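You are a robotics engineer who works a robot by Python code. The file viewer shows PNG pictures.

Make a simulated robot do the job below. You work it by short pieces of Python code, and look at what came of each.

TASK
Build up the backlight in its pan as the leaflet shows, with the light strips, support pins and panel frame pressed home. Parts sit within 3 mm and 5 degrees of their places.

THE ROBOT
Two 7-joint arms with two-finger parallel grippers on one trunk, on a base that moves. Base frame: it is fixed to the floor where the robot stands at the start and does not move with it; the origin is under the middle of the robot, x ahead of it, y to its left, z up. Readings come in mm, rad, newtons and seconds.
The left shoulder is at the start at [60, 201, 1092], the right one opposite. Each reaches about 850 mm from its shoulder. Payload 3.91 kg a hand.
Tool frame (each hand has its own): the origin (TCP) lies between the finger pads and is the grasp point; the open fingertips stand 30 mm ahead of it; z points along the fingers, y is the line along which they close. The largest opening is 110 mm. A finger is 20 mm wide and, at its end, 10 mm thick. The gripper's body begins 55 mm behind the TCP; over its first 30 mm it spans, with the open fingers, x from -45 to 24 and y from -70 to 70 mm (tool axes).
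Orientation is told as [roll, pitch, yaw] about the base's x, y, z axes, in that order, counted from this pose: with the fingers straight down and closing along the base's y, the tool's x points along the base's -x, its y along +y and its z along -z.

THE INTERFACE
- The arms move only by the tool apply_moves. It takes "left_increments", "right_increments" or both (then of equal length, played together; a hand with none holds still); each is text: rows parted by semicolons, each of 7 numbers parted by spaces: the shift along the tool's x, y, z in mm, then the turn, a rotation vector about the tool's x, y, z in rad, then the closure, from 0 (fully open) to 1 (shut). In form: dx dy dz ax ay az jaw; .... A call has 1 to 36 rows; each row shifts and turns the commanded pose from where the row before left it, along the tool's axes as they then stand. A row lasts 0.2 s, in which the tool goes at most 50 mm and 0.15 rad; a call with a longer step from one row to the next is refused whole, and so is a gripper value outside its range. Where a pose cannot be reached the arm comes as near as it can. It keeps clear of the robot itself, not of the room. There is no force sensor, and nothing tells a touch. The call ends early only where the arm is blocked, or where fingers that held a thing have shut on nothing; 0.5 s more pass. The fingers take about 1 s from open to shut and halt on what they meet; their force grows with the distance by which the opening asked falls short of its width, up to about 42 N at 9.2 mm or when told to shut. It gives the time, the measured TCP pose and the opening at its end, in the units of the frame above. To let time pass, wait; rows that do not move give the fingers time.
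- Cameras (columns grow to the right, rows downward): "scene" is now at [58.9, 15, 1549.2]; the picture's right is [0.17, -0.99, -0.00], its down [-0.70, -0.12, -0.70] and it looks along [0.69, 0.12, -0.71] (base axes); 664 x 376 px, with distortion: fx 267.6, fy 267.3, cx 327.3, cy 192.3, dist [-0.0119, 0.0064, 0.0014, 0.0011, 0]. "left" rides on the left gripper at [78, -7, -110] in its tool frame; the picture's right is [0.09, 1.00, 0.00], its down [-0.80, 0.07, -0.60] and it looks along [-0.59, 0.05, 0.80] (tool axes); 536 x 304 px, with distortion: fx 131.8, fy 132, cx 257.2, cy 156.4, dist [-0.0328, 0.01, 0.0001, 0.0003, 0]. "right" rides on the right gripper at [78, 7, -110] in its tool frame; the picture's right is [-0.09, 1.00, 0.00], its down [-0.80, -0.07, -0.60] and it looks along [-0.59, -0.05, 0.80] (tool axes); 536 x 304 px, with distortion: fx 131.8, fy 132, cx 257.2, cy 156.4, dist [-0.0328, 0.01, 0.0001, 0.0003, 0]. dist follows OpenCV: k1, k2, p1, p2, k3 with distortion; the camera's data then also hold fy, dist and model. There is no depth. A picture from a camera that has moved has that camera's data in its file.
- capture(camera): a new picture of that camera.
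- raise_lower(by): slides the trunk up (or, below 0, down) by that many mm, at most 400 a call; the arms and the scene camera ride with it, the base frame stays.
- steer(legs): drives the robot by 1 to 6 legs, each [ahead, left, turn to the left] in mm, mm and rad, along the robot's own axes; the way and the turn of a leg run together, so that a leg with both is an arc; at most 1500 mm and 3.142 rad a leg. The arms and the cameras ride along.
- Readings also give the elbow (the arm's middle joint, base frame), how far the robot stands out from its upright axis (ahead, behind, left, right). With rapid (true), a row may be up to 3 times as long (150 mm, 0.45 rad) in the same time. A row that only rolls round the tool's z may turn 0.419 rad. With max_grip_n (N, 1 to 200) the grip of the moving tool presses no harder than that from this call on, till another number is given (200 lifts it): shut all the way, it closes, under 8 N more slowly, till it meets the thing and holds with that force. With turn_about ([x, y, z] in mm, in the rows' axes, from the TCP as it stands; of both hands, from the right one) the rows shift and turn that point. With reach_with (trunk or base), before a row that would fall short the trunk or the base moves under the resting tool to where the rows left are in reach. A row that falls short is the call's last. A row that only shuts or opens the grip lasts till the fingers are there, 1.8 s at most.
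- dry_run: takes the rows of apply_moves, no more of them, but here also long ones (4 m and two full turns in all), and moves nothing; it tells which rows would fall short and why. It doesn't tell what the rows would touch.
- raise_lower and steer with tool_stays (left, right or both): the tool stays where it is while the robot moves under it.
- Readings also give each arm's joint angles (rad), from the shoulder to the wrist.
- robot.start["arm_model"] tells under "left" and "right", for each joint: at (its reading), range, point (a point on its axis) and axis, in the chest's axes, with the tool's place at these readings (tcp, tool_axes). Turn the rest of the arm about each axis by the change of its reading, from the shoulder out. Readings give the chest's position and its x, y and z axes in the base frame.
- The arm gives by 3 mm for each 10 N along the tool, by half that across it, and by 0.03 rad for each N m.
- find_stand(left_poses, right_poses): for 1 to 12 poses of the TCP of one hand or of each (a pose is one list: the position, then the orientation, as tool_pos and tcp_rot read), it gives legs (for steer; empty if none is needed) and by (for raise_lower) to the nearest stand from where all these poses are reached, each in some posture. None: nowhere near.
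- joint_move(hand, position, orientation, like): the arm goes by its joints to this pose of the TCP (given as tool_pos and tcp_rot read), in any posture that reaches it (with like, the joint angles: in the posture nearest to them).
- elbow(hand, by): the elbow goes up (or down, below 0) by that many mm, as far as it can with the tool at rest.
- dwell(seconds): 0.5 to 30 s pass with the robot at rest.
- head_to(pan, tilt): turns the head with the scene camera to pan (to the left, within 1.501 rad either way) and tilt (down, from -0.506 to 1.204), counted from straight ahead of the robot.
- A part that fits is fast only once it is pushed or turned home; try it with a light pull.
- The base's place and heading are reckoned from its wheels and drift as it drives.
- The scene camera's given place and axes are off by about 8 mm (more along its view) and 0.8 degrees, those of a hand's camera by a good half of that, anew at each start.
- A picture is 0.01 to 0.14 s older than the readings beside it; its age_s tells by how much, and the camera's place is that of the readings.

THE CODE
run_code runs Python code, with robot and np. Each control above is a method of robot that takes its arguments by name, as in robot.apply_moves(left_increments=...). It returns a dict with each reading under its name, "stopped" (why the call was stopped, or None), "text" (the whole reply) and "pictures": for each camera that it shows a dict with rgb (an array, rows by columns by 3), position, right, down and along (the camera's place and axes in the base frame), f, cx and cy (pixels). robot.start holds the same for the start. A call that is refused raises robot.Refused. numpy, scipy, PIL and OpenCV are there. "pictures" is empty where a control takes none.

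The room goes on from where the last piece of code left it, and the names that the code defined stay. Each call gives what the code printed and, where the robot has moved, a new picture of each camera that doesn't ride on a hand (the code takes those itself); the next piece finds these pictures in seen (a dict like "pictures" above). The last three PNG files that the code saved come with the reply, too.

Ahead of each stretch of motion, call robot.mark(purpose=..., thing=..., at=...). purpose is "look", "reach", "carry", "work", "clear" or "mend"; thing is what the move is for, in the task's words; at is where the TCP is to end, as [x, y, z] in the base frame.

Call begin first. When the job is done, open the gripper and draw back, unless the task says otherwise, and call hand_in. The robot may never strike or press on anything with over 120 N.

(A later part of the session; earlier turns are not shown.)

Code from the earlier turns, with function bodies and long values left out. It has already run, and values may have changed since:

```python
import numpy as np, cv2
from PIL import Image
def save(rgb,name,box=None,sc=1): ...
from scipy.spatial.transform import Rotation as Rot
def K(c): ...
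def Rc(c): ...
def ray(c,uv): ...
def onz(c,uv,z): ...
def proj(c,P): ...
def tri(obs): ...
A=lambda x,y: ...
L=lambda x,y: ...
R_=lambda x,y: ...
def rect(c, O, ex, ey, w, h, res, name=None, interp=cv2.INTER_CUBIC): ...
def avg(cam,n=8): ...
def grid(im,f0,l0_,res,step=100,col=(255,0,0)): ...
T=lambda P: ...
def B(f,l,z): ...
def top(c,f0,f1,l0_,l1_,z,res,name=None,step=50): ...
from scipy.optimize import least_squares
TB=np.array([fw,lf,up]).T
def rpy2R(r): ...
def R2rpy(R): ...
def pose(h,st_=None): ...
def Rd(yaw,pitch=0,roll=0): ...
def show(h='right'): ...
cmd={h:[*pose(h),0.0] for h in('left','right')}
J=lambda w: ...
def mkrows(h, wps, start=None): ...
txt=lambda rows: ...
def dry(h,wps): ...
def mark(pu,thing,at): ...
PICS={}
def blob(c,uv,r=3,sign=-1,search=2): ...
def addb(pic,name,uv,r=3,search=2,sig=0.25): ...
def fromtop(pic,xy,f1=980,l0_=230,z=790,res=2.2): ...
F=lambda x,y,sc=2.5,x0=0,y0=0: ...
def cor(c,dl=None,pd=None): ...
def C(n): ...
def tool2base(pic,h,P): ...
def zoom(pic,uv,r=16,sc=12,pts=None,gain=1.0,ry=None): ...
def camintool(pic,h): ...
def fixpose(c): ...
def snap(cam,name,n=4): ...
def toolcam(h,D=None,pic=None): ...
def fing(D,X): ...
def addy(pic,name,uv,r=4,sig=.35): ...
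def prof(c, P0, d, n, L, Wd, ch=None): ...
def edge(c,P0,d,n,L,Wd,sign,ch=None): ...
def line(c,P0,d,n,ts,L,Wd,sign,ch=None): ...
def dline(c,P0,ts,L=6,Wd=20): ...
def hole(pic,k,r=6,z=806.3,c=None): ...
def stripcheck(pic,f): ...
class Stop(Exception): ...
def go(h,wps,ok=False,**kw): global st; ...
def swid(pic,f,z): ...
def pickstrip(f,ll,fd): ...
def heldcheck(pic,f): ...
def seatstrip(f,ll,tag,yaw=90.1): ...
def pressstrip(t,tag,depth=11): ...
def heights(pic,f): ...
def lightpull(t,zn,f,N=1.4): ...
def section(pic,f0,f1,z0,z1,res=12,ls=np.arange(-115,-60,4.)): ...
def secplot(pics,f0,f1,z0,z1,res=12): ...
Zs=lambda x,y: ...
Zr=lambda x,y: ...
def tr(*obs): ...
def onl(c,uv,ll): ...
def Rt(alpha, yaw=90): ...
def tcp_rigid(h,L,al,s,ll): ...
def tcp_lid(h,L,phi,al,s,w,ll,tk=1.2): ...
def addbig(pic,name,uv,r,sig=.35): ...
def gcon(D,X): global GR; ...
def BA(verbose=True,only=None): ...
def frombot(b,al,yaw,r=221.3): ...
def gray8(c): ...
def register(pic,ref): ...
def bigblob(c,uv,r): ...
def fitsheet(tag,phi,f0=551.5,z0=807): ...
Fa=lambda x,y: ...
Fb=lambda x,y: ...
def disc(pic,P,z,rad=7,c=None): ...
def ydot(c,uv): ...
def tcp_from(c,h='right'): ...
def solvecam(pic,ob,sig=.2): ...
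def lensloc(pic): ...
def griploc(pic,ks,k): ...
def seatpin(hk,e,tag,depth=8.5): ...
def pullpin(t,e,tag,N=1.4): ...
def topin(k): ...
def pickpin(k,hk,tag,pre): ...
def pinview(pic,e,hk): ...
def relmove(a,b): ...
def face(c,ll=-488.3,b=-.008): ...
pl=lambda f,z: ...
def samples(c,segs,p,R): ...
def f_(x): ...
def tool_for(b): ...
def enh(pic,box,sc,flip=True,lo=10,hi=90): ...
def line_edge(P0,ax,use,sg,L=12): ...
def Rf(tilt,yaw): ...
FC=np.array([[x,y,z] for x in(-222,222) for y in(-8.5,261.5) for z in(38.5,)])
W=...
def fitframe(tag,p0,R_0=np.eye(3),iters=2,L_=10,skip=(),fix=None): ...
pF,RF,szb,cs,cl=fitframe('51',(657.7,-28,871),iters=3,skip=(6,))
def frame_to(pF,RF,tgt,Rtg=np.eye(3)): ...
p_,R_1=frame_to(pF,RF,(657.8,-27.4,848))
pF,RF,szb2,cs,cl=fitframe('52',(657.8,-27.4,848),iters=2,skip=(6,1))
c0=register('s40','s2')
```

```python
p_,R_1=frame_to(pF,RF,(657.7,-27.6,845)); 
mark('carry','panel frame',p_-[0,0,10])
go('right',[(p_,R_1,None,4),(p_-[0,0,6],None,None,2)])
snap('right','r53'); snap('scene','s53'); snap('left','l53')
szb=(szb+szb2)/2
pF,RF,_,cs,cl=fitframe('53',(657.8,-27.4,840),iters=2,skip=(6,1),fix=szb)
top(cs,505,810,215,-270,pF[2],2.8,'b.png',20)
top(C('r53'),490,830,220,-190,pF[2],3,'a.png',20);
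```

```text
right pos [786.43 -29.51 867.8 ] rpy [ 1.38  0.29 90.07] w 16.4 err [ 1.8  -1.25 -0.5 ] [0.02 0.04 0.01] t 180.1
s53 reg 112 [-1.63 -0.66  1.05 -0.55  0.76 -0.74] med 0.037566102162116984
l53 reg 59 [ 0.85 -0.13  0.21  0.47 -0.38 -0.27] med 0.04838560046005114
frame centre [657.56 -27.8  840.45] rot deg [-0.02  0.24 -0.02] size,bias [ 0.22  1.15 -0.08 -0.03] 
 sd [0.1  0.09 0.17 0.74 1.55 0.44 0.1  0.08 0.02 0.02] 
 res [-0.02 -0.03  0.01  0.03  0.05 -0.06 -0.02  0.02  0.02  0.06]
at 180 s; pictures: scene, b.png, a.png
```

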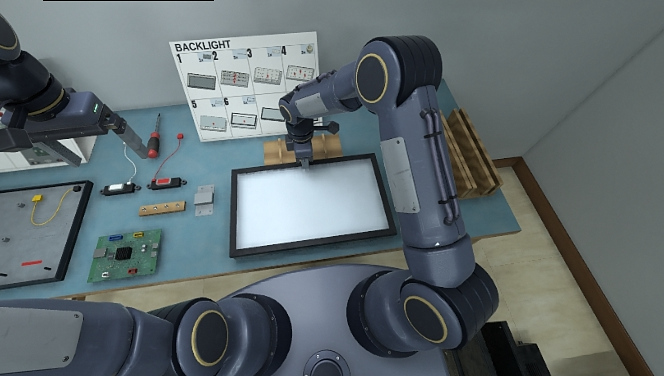

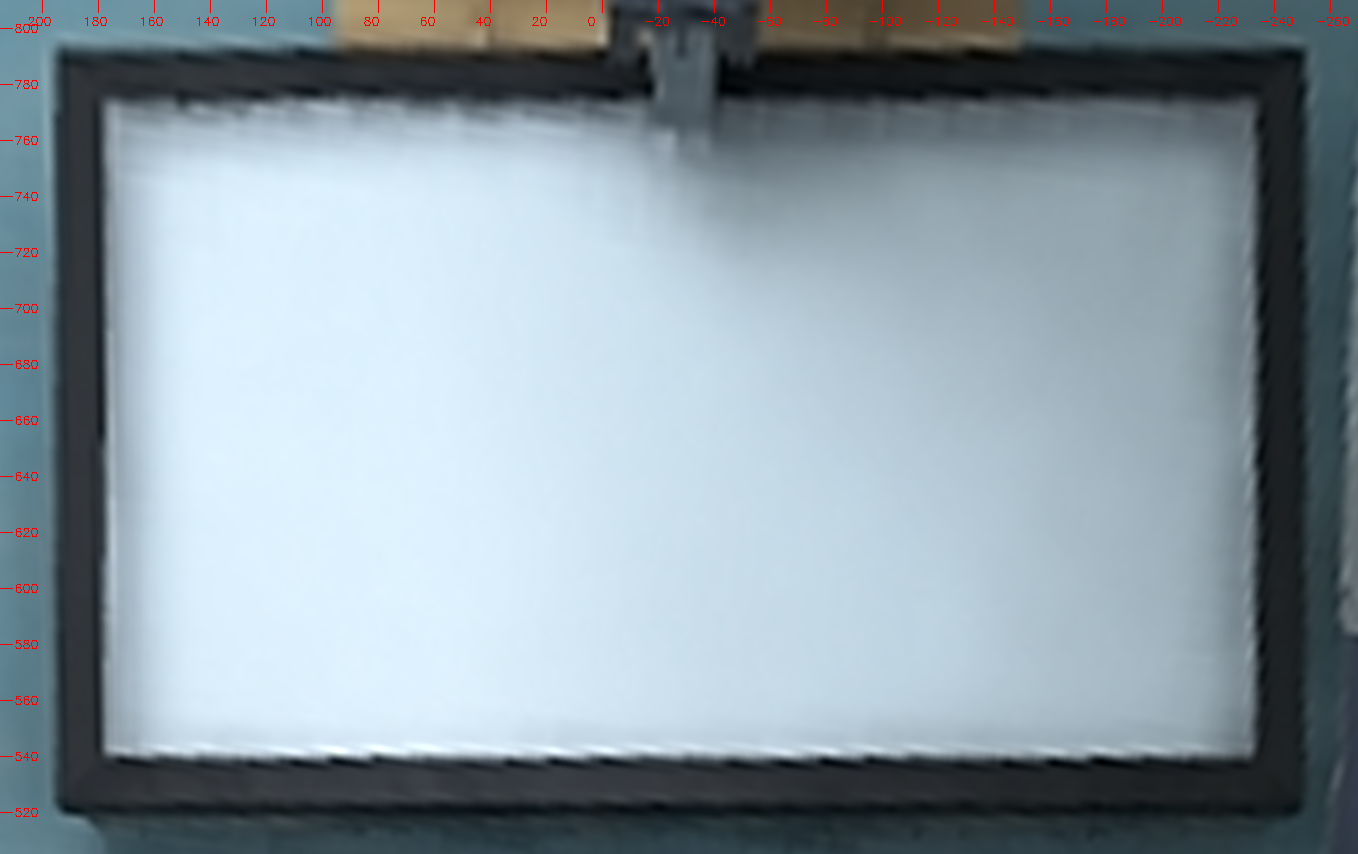

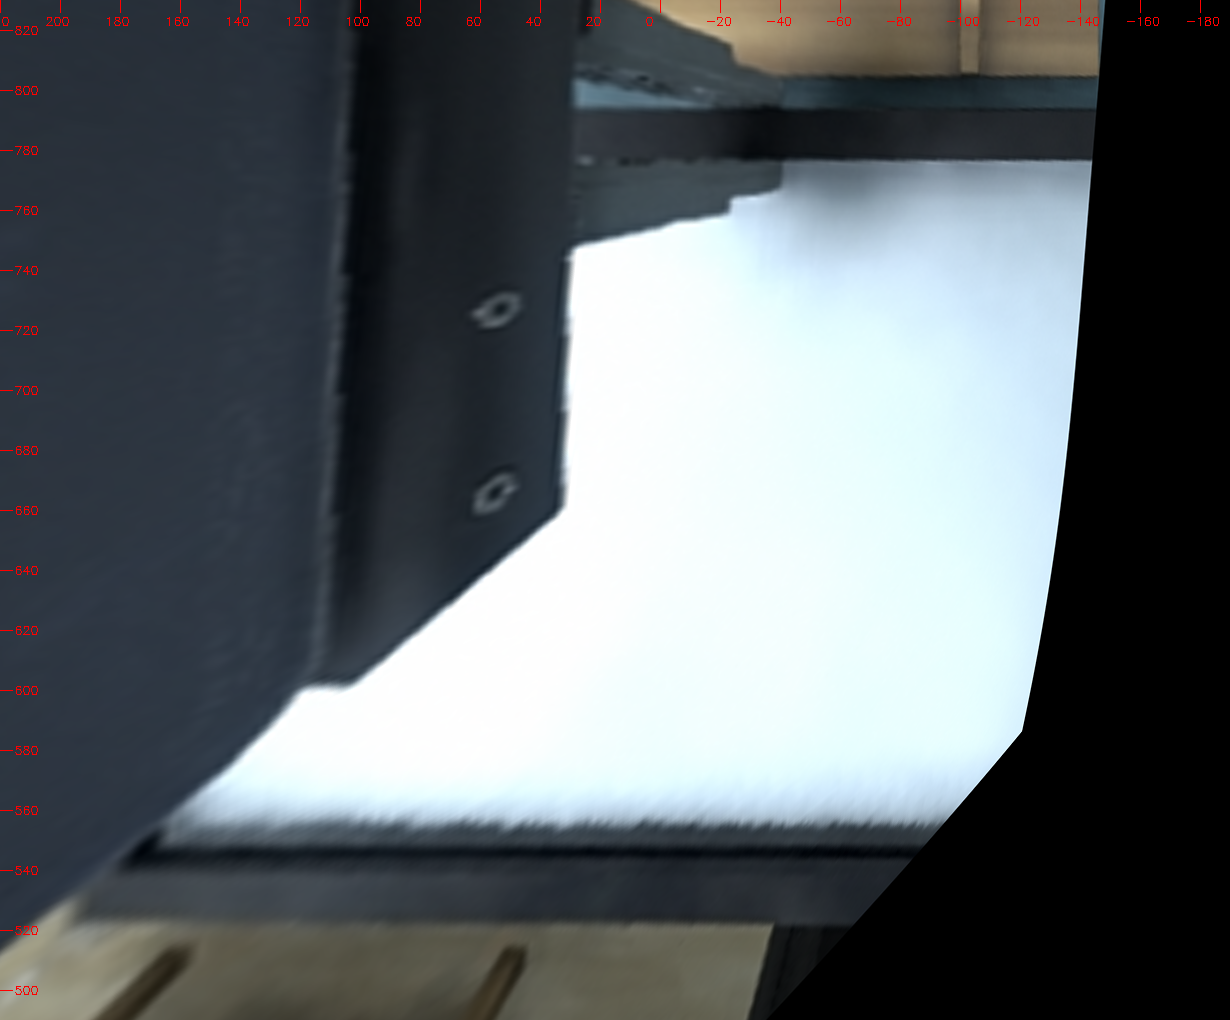

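```python
mark('work','panel frame',p_-[0,0,12])
go('right',[(p_-[0,0,14],None,None,2)])
snap('right','r54'); snap('scene','s54'); snap('left','l54')
pF,RF,_,cs,cl=fitframe('54',(657.6,-27.8,837),iters=2,skip=(6,1),fix=szb)
top(cs,505,810,215,-270,pF[2],2.8,'b.png',20)
top(C('r54'),490,830,220,-190,pF[2],3,'a.png',20);
```

```text
right pos [784.83 -29.81 862.  ] rpy [ 1.72  0.17 90.07] w 16.4 err [ 0.2  -1.54  1.7 ] [0.13 0.38 0.01] t 181.1
s54 reg 112 [-1.69 -0.71  0.86 -0.53  0.84 -0.81] med 0.03592835991267407
l54 reg 59 [ 1.09 -0.19 -0.05  0.13 -0.72 -0.4 ] med 0.05091277358647517
frame centre [657.35 -27.6  834.99] rot deg [-0.01  0.53 -0.04] size,bias [ 0.36  1.07 -0.1  -0.01] 
 sd [0.12 0.09 0.19 0.84 1.75 0.45 0.12 0.08 0.02 0.02] 
 res [-0.06 -0.04  0.02  0.03  0.07 -0.06 -0.02  0.03  0.05  0.12]
at 181 s; pictures: scene, b.png, a.png
```

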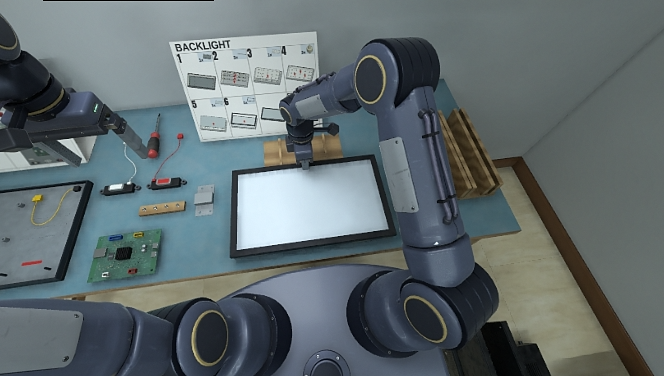

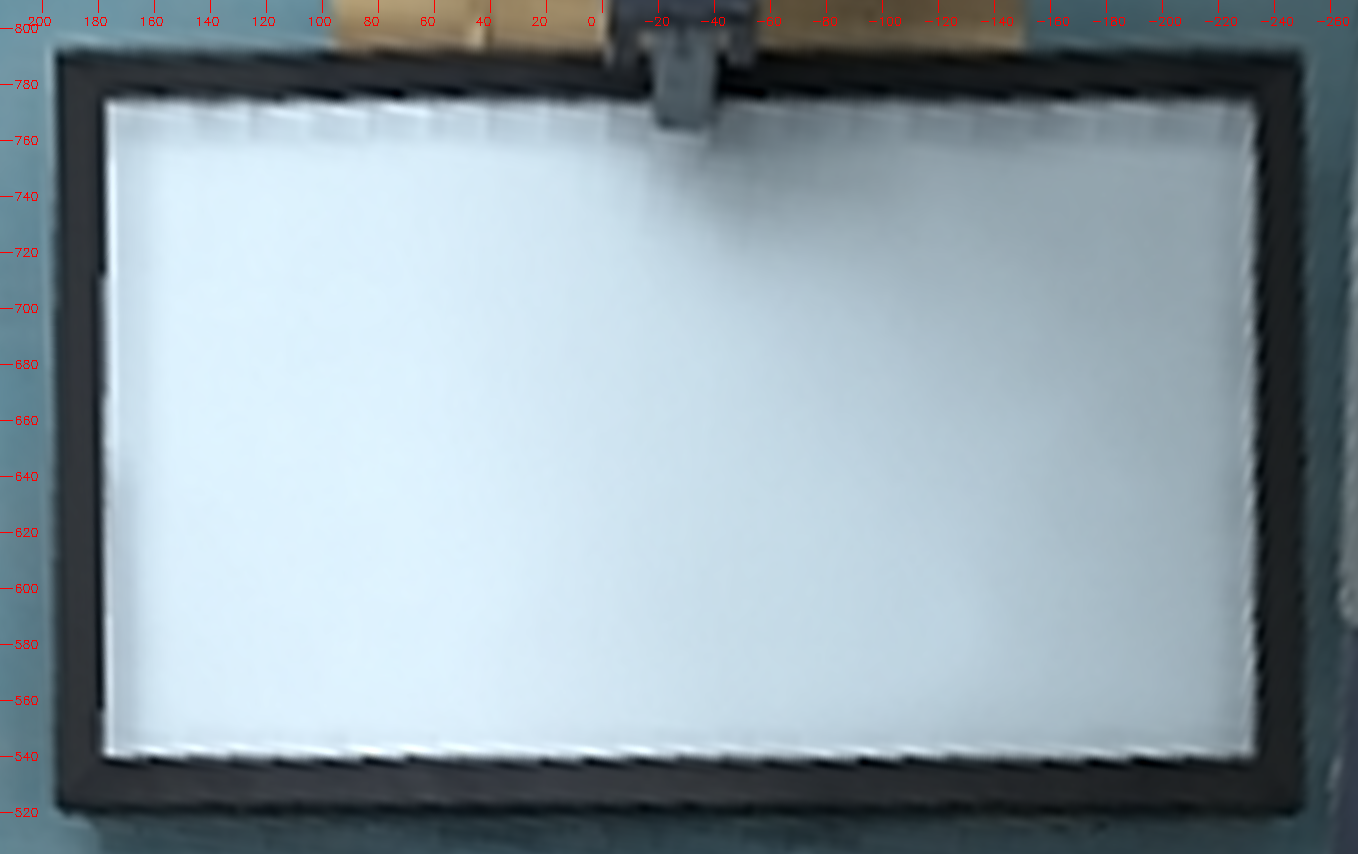

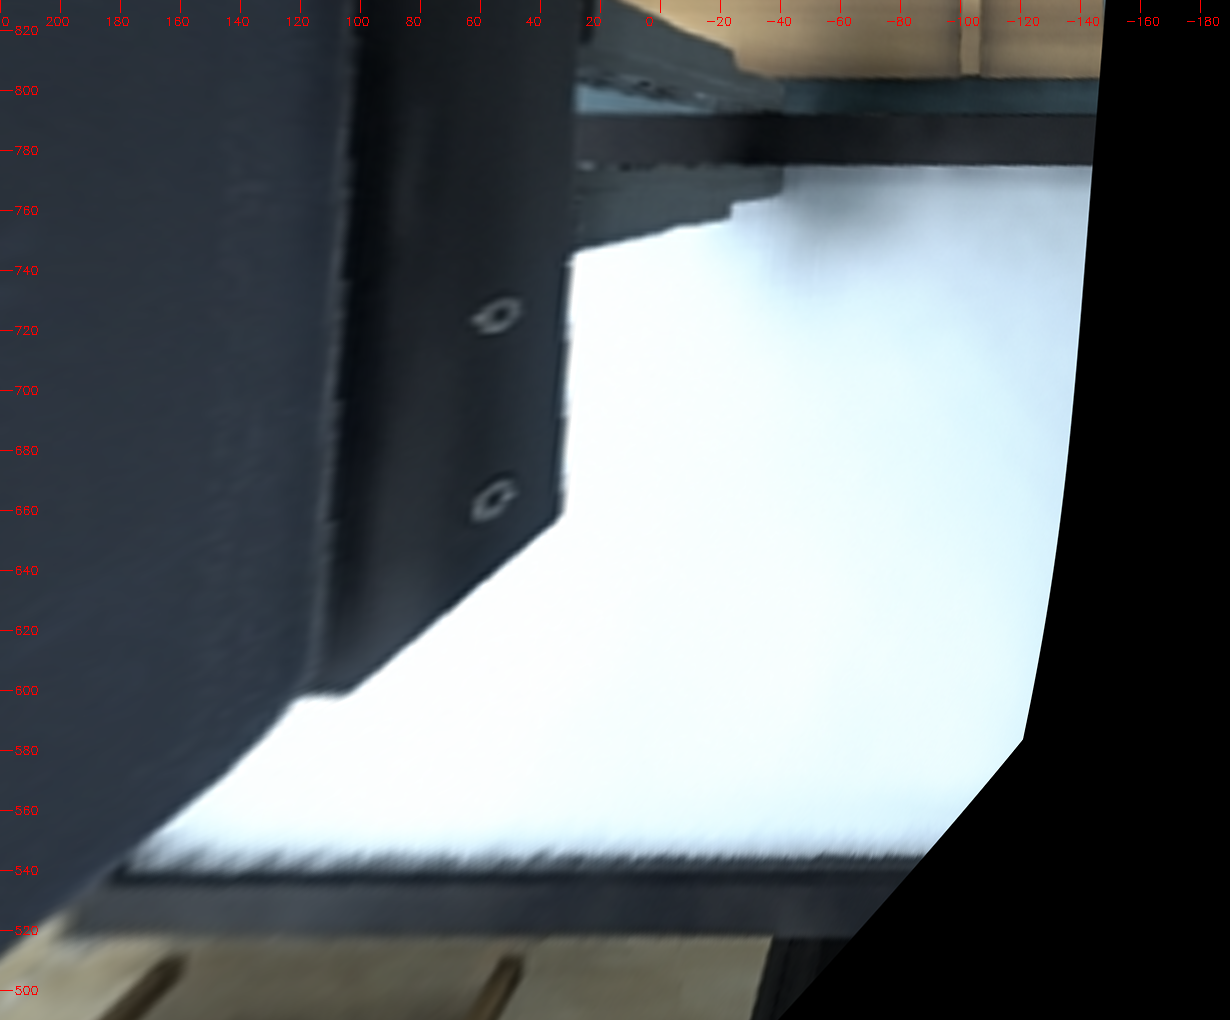

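```python
print('chest front',[TB.T@onz(C('s2'),(338,264),z) for z in(900,950,1000)])
n=cmd['right'][0].copy(); n[2]=863.6
dry('right',[(n+[0,0,25],Rd(90),None,50),((531,-27.6,885),None,None,50),((531,-27.6,857),None,None,50)])
mark('work','panel frame',(784.3,-27.6,865))
go('right',[(n,None,None,4),(n,None,J(25),4)],ok=True)
n=cmd['right'][0].copy(); n[2]=863.6
go('right',[(n+[0,0,10],Rd(90),None,10),(n+[0,0,10],None,1.0,10),(n+[0,0,4],None,None,6),(n+[0,0,-8.5],None,None,3.2)])
snap('right','r55'); snap('scene','s55'); snap('left','l55')
pF,RF,_,cs,cl=fitframe('55',(657.4,-27.6,834),iters=2,skip=(6,1),fix=szb)
top(C('r55'),490,830,220,-190,pF[2],3,'a.png',20);
```

```text
chest front [array([449.56, -76.38, 900.  ]), array([438.41, -72.41, 950.  ]), array([ 427.26,  -68.44, 1000.  ])]
8 every row is in reach
right pos [784.52 -29.37 864.8 ] rpy [ 1.32  0.29 90.01] w 24.9 err [-0.12 -1.1   1.2 ] [ 0.02 -0.02 -0.05] t 182.1
right pos [783.04 -30.21 865.9 ] rpy [-0.   -0.06 90.01] w 0.0 err [-1.6  -1.95 10.8 ] [0.06 0.   0.01] t 184.1
s55 reg 112 [-0.72  1.04 -0.49  0.68  0.19 -0.36] med 0.037647546634957514
l55 reg 59 [ 0.67 -1.26 -0.5  -0.92 -0.39 -0.04] med 0.07122101691393112
frame centre [657.29 -27.4  834.63] rot deg [ 0.03  0.8  -0.07] size,bias [ 0.42  1.09 -0.09 -0.02] 
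 sd [0.13 0.09 0.19 0.84 1.73 0.45 0.13 0.08 0.02 0.02] 
 res [-0.03 -0.04  0.02  0.02  0.06 -0.07 -0.01  0.03  0.05  0.08]
at 184 s; pictures: scene, a.png
```

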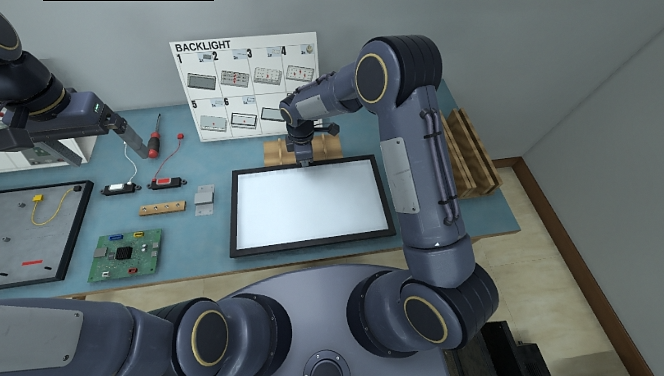

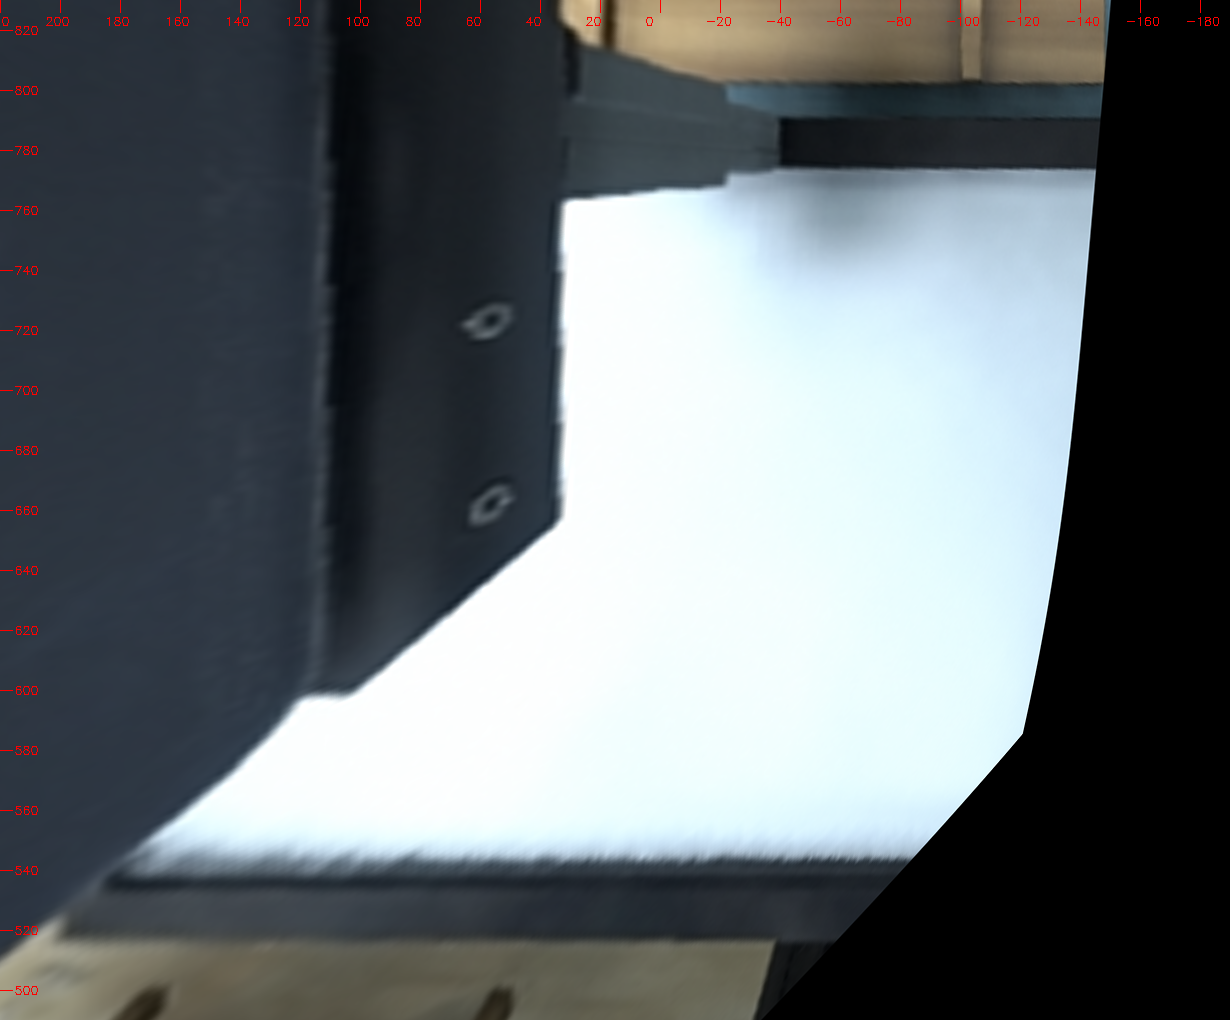

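```python
Rn=Rt(85); tipn=np.array([531.5,-26.5,833.5]); m=tipn-Rn[:,2]*32
mark('work','panel frame',m)
go('right',[(n+[0,0,6],None,None,8),(n+[-15,0,24],None,None,30),(m+[25,0,24],Rn,None,45),(m+[2,0,14],None,None,30),(m+[0,0,6],None,None,9),(m+[0,0,-10],None,None,3.2)])
snap('right','r56'); snap('scene','s56'); snap('left','l56')
def fitframe2(tag,**k): return fitframe(tag,(657.4,-27.6,833.5),iters=2,fix=szb,**k)
pF,RF,_,cs,cl=fitframe2('56',skip=(6,1))
top(C('r56'),490,830,220,-190,833,3,'a.png',20); top(cs,505,810,215,-270,833,2.8,'b.png',20); top(cl,505,810,215,-270,833,2.8,'c.png',20);
```

```text
right pos [534.09 -26.95 867.2 ] rpy [ 4.93  0.06 89.84] w 0.0 err [-0.2  -0.45 11.82] [-0.06 -0.07 -0.16] t 187.5
s56 reg 112 [-0.68  1.29 -0.66  0.92  0.03 -0.46] med 0.041502745624669046
l56 reg 59 [ 0.97 -2.34 -0.78 -2.92 -0.38 -0.34] med 0.06657543624630335
frame centre [657.35 -27.19 833.59] rot deg [ 0.09  0.01 -0.06] size,bias [ 0.16  1.23 -0.09  0.  ] 
 sd [0.11 0.08 0.19 0.88 1.95 0.62 0.12 0.09 0.02 0.03] 
 res [ 0.03 -0.03  0.06  0.01  0.04  0.44 -0.01  0.04  0.01  0.05]
at 188 s; pictures: scene, a.png, b.png, c.png
```

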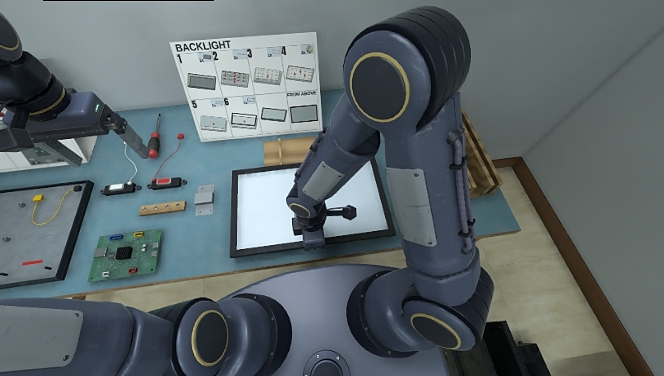

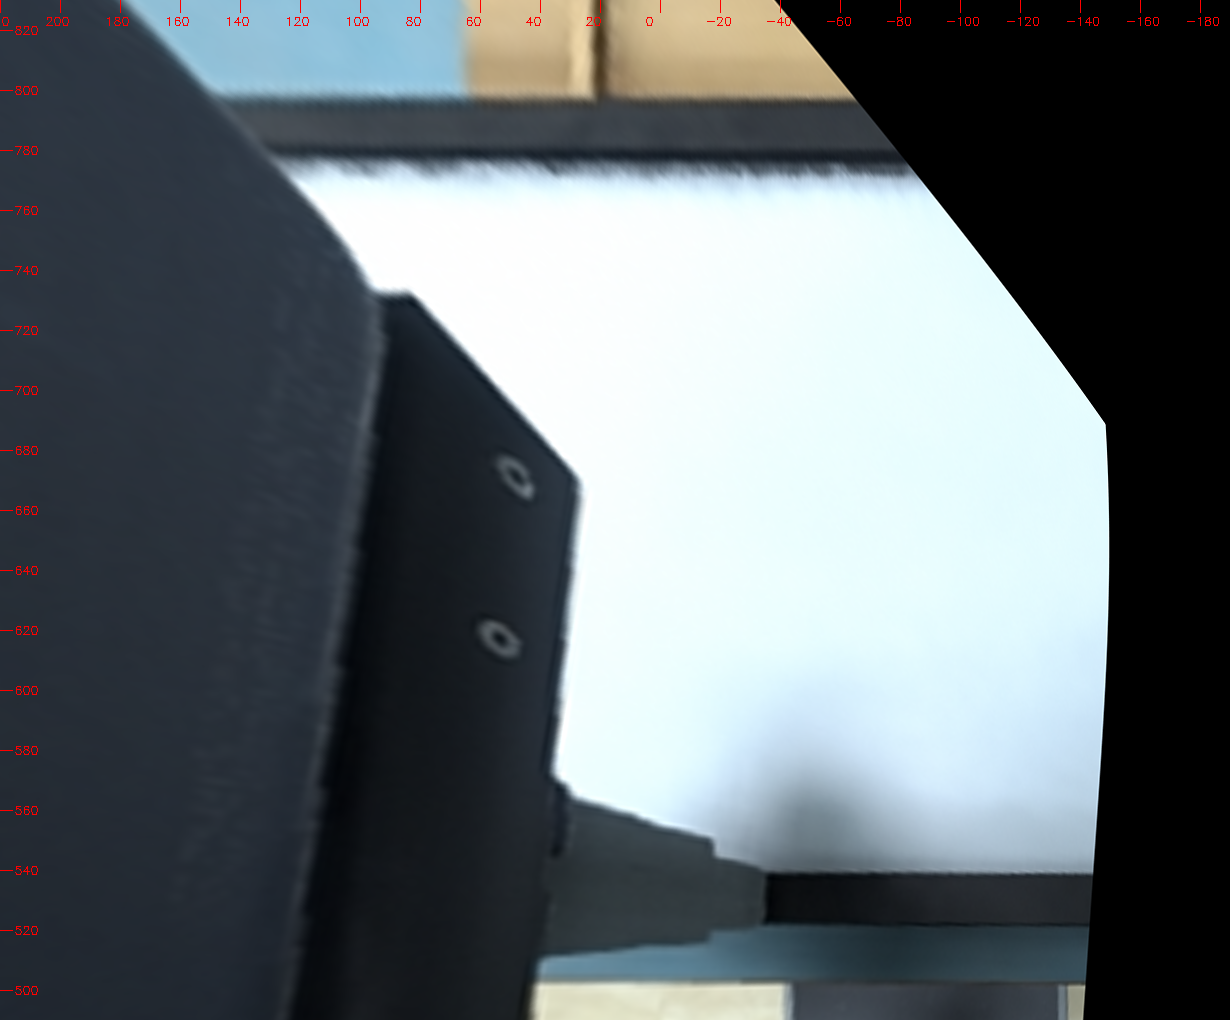

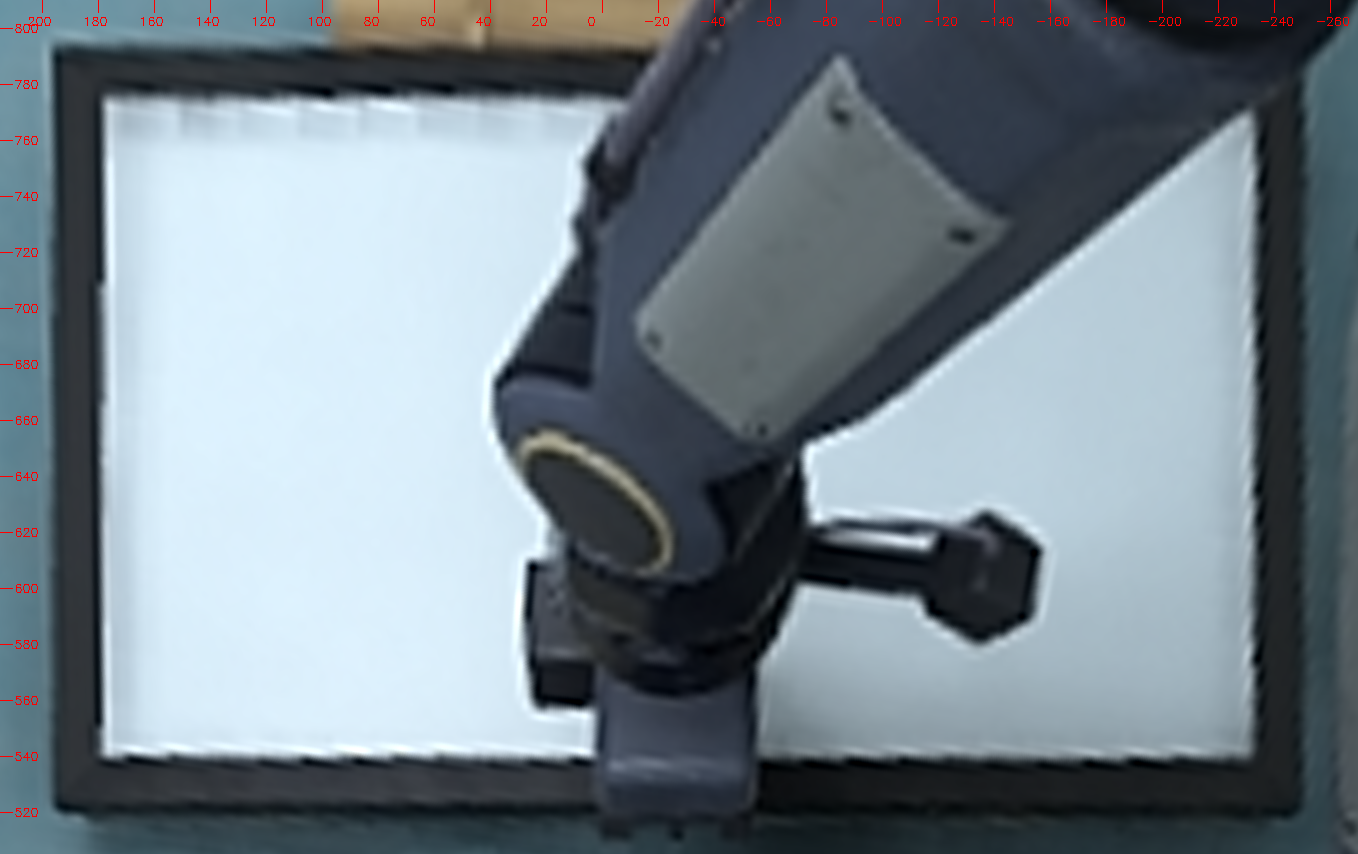

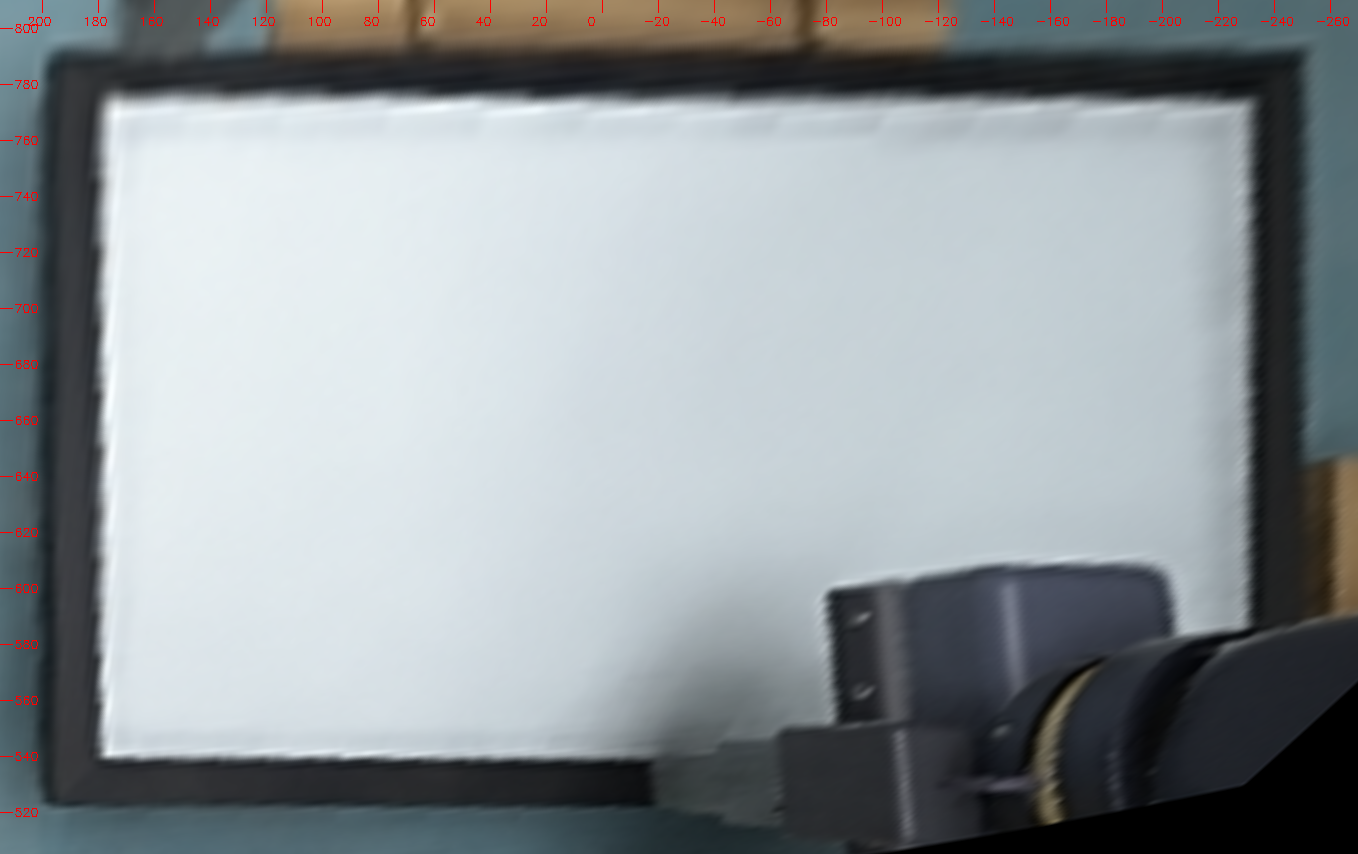

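```python
def gauge(pic):
    c=C(pic); cp=TB.T@c['position']; p,R=pose('right',PICS[pic]['st'])
    a=522+np.mean([edge(c,(522,l_,833),(1,0,0),(0,1,0),12,20,-1) for l_ in(-70,-100,-125)])
    b=794+np.mean([edge(c,(794,l_,833),(1,0,0),(0,1,0),24,20,1) for l_ in(-45,-20,0)])
    h=(cp[2]-833)*270.3/(b-a); tip=p+R@[0,0,32]; over=h-(cp[2]-tip[2])
    print(pic,'tip over frame %.2f'%over,'tip - bar centre %.2f'%(tip[0]-a-8.5)); return over,tip[0]-a-8.5
g0,_=gauge('r56')
Rn2=Rt(88); m2=tipn-Rn2[:,2]*32
go('right',[(m+[0,0,3],None,None,5),(m2+[0,0,7],Rn2,None,5),(m2+[0,0,7],None,J(25),5)])
snap('right','r57'); snap('scene','s57'); snap('left','l57')
pF,RF,_,cs,cl=fitframe2('57',skip=(6,1)); ov,dy=gauge('r57')
```

```text
r56 tip over frame -0.72 tip - bar centre 1.48
right pos [531.49 -27.32 874.1 ] rpy [ 2.18 -0.29 90.01] w 25.0 err [-1.13 -0.82  1.62] [0.29 0.18 0.01] t 189.0
s57 reg 112 [-1.5  -0.26  0.58 -0.18  0.57 -0.84] med 0.03647730003359584
l57 reg 60 [ 1.05  0.1  -0.1   0.25 -0.81 -0.38] med 0.038481990333593785
frame centre [657.09 -27.16 834.18] rot deg [ 0.05  0.27 -0.1 ] size,bias [ 0.17  1.1  -0.09 -0.03] 
 sd [0.11 0.09 0.18 0.83 1.91 0.55 0.12 0.08 0.02 0.02] 
 res [ 0.26 -0.05  0.04 -0.01  0.03 -0.03 -0.59  0.05 -0.    0.  ]
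r57 tip over frame 6.79 tip - bar centre 1.86
at 189 s; pictures: scene
```

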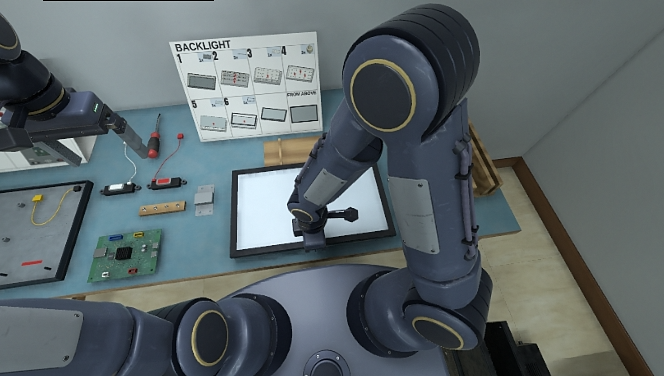

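```python
k_=m2+[-1.5,0,7-11.0]
go('right',[(k_+[0,0,3],None,None,8),(k_,None,None,4)])
snap('right','r58'); ov,dy=gauge('r58')
go('right',[(k_,None,1.0,4)],max_grip_n=2)
snap('right','r59'); gauge('r59')
go('right',[(k_+[0,0,7.5],None,None,1.5)],ok=True)
snap('right','r60'); snap('scene','s60'); snap('left','l60'); gauge('r60')
pF,RF,_,cs,cl=fitframe2('60',skip=(6,1))
Image.fromarray(np.hstack([top(C(k),500,810,60,-150,833,3,None,20) for k in('r59','r60')])).save('a.png')
```

```text
right pos [531.21 -27.38 864.4 ] rpy [ 2.06 -0.23 89.95] w 25.0 err [ 0.1  -0.88  2.92] [ 0.23  0.06 -0.05] t 189.9
r58 tip over frame -4.86 tip - bar centre -0.05
right pos [531.42 -26.69 861.3 ] rpy [ 1.78 -0.11 89.9 ] w 17.4 err [ 0.3  -0.19 -0.18] [ 0.11 -0.22 -0.1 ] t 190.8
r59 tip over frame -4.84 tip - bar centre 0.80
right pos [530.02 -27.58 868.9 ] rpy [ 2.01  0.06 89.9 ] w 4.5 err [-1.09 -1.08 -0.08] [-0.06  0.01 -0.1 ] t 192.7
STOPPED: stopped in row 5 (right hand): the held thing left the tool; the commanded pose is now the measured one
r60 tip over frame 2.91 tip - bar centre 0.04
s60 reg 112 [-1.52 -0.05  0.51 -0.11  0.57 -0.79] med 0.042329900499979096
l60 reg 59 [ 1.24 -0.47 -0.07 -0.23 -0.84 -0.49] med 0.05113229714924472
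frame centre [656.97 -27.15 834.04] rot deg [ 0.11  0.14 -0.03] size,bias [ 0.03  1.21 -0.08 -0.03] 
 sd [0.13 0.09 0.19 0.96 2.43 0.66 0.16 0.09 0.02 0.02] 
 res [ 0.24 -0.03  0.07 -0.04  0.01  0.18 -0.5   0.06 -0.04 -0.  ]
at 193 s; pictures: scene, a.png
```

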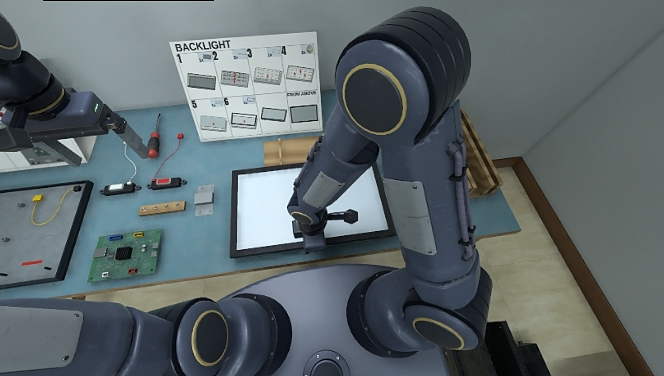

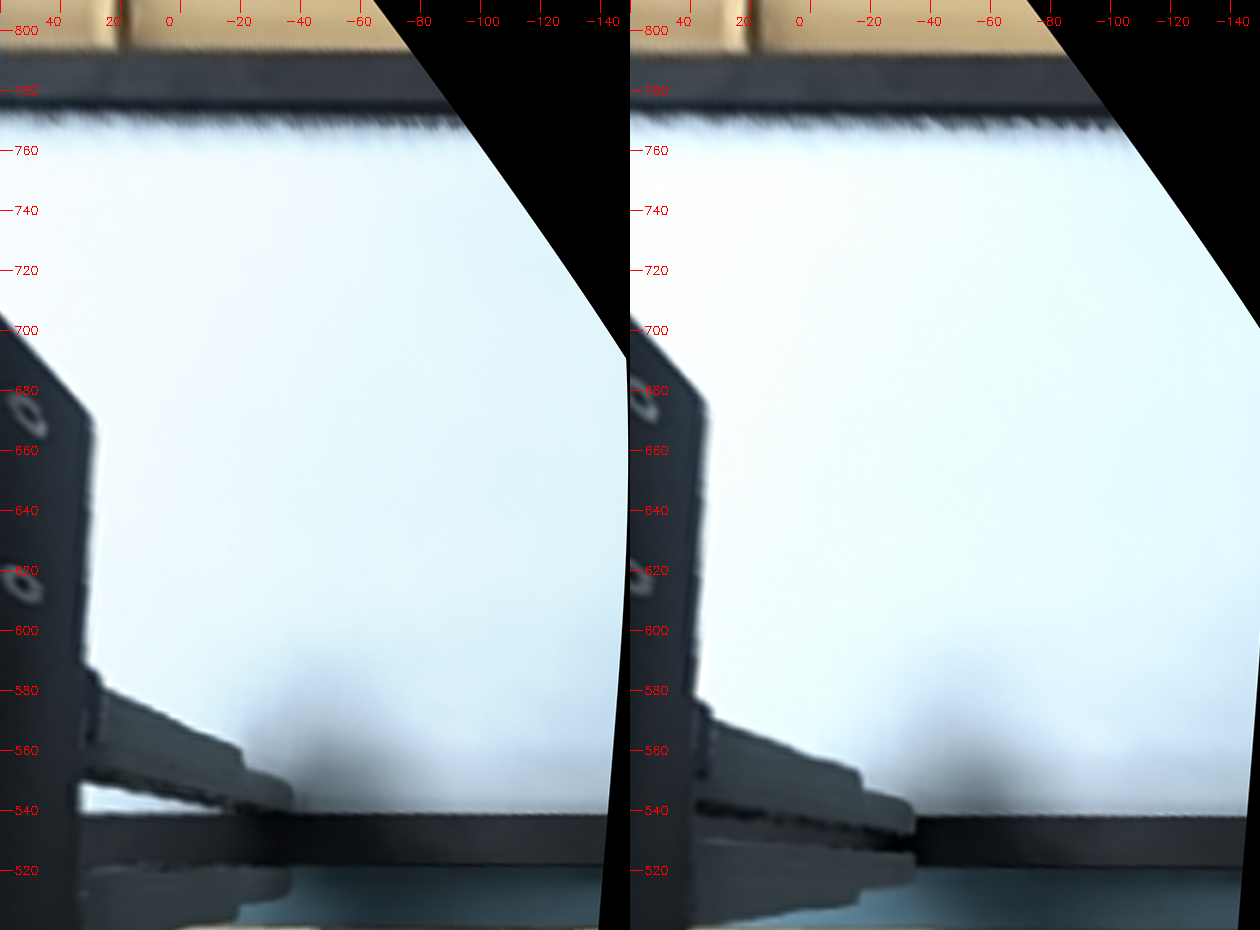

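```python
for k in('r55','r56','r57','r58','r59','r60'):
    c=C(k); cp=TB.T@c['position']; p,R=pose('right',PICS[k]['st']); tip=p+R@[0,0,32]; f=783 if k=='r55' else 530.5
    ts=np.arange(-135,-70,10.)
    k0,e0=line(c,(f-8.5,0,833),(1,0,0),(0,1,0),ts,9,10,-1); k1,e1=line(c,(f+8.5,0,833),(1,0,0),(0,1,0),ts,9,10,1)
    w=17+np.polyval(k1-k0,-105); print(k,'w %.2f'%w,'tip over bar by width %.2f'%((cp[2]-833)*16.85/w-(cp[2]-tip[2])))
    if k!='r55': gauge(k)
```

```text
r55 w 17.49 tip over bar by width -4.42
r56 w 17.85 tip over bar by width -5.85
r56 tip over frame -0.72 tip - bar centre 1.48
r57 w 17.92 tip over bar by width 0.03
r57 tip over frame 6.79 tip - bar centre 1.86
r58 w 18.21 tip over bar by width -11.26
r58 tip over frame -4.86 tip - bar centre -0.05
r59 w 17.81 tip over bar by width -11.22
r59 tip over frame -4.84 tip - bar centre 0.80
r60 w 17.95 tip over bar by width -5.10
r60 tip over frame 2.91 tip - bar centre 0.04
at 193 s; pictures: none, as the robot has not moved
```

```python
print(cmd['right'])
try:
    print(pose('right'))
except Exception as e:
    print('pose err', e)
import inspect
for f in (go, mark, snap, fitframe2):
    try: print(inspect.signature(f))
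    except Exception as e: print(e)
p=snap('scene','s61'); q=snap('right','r61'); l=snap('left','l61')
from PIL import Image
Image.fromarray(PICS['s61']['rgb']).resize((1328,752)).save('s61.png')
Image.fromarray(PICS['r61']['rgb']).resize((1072,608)).save('r61.png')
Image.fromarray(PICS['l61']['rgb']).resize((1072,608)).save('l61.png')
```

```text
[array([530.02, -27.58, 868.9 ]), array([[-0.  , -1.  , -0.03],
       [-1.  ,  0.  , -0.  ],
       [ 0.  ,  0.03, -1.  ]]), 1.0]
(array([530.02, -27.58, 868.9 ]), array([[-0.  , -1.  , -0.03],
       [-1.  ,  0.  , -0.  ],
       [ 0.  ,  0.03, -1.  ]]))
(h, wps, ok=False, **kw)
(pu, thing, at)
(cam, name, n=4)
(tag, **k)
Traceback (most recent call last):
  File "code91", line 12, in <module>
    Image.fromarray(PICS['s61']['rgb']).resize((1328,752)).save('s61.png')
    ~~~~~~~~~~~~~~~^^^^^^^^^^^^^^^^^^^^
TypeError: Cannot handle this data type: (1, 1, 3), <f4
at 193 s; pictures: none, as the robot has not moved
```

```python
for n in ('s61','r61','l61'):
    a=PICS[n]['rgb']; a=np.clip(a,0,255).astype(np.uint8)
    Image.fromarray(a).resize((a.shape[1]*2,a.shape[0]*2),Image.BICUBIC).save(n+'.png')
```

```text
at 193 s; pictures: s61.png, r61.png, l61.png
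```

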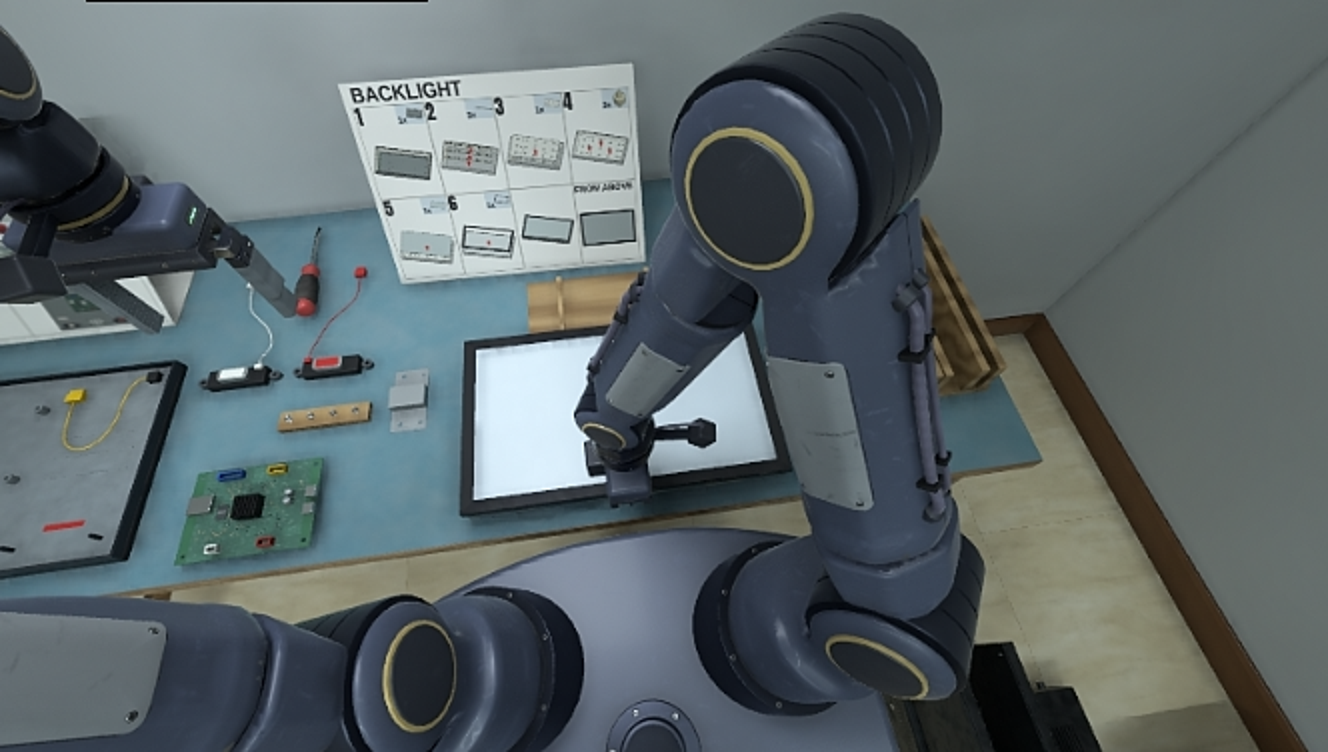

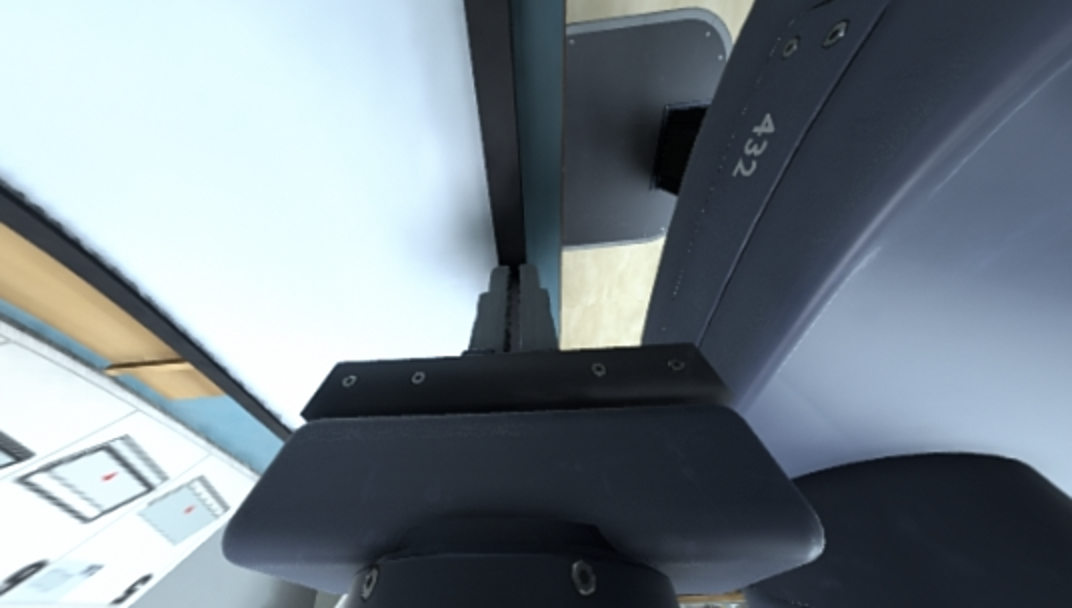

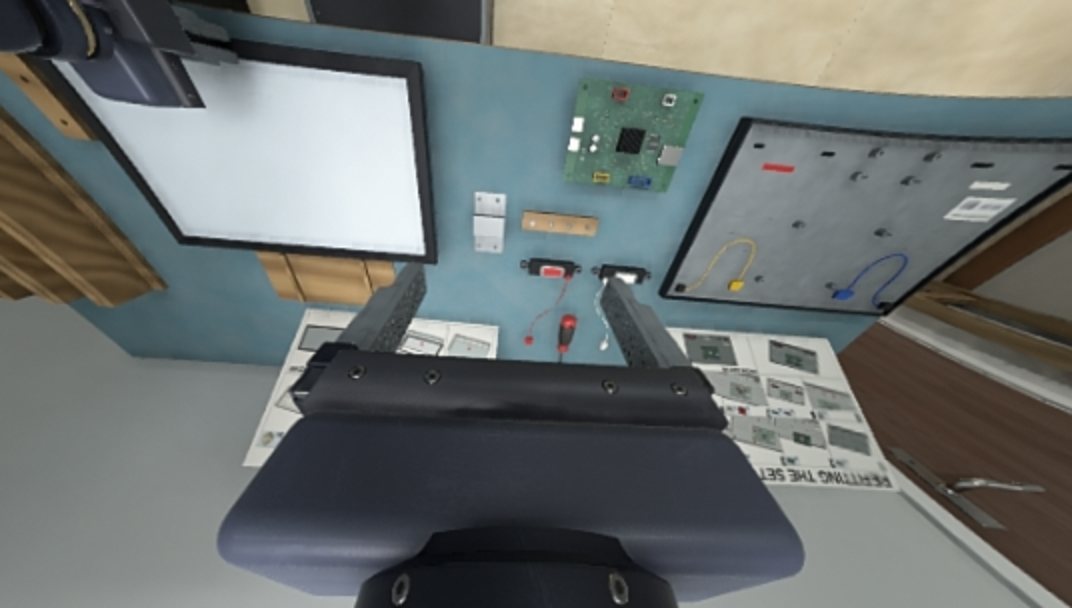

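```python
mark('work','panel frame',(530,-27.6,856))
go('right',[((530,-27.6,856),None,1.0,3.3)],ok=True)
snap('right','r62'); snap('scene','s62'); snap('left','l62')
try: print(gauge(PICS['r62']))
except Exception as e:
    try: print(gauge('r62'))
    except Exception as e2: print(e,e2)
r=fitframe2('62',skip=(6,1))
```

```text
right pos [530.68 -29.17 866.9 ] rpy [ 2.01  0.06 89.9 ] w 0.0 err [ 0.68 -1.57 10.9 ] [0. 0. 0.] t 193.8
r62 tip over frame 0.47 tip - bar centre -0.37
(np.float64(0.47423349280143157), np.float64(-0.37096869246227016))
s62 reg 112 [-0.54  0.99 -0.79  0.79 -0.04 -0.48] med 0.03893836449529431
l62 reg 59 [ 1.07 -1.62 -0.7  -1.84 -0.56 -0.4 ] med 0.06720919182587437
frame centre [657.24 -26.1  835.39] rot deg [ 0.2   0.28 -0.04] size,bias [-0.08  0.74  0.33 -0.01] 
 sd [0.17 0.2  0.36 1.03 2.55 0.71 0.18 0.13 0.07 0.03] 
 res [-0.   -0.08  0.12  0.19  0.05 -0.11 -0.34  0.08 -0.04  0.11]
at 194 s; pictures: scene
```

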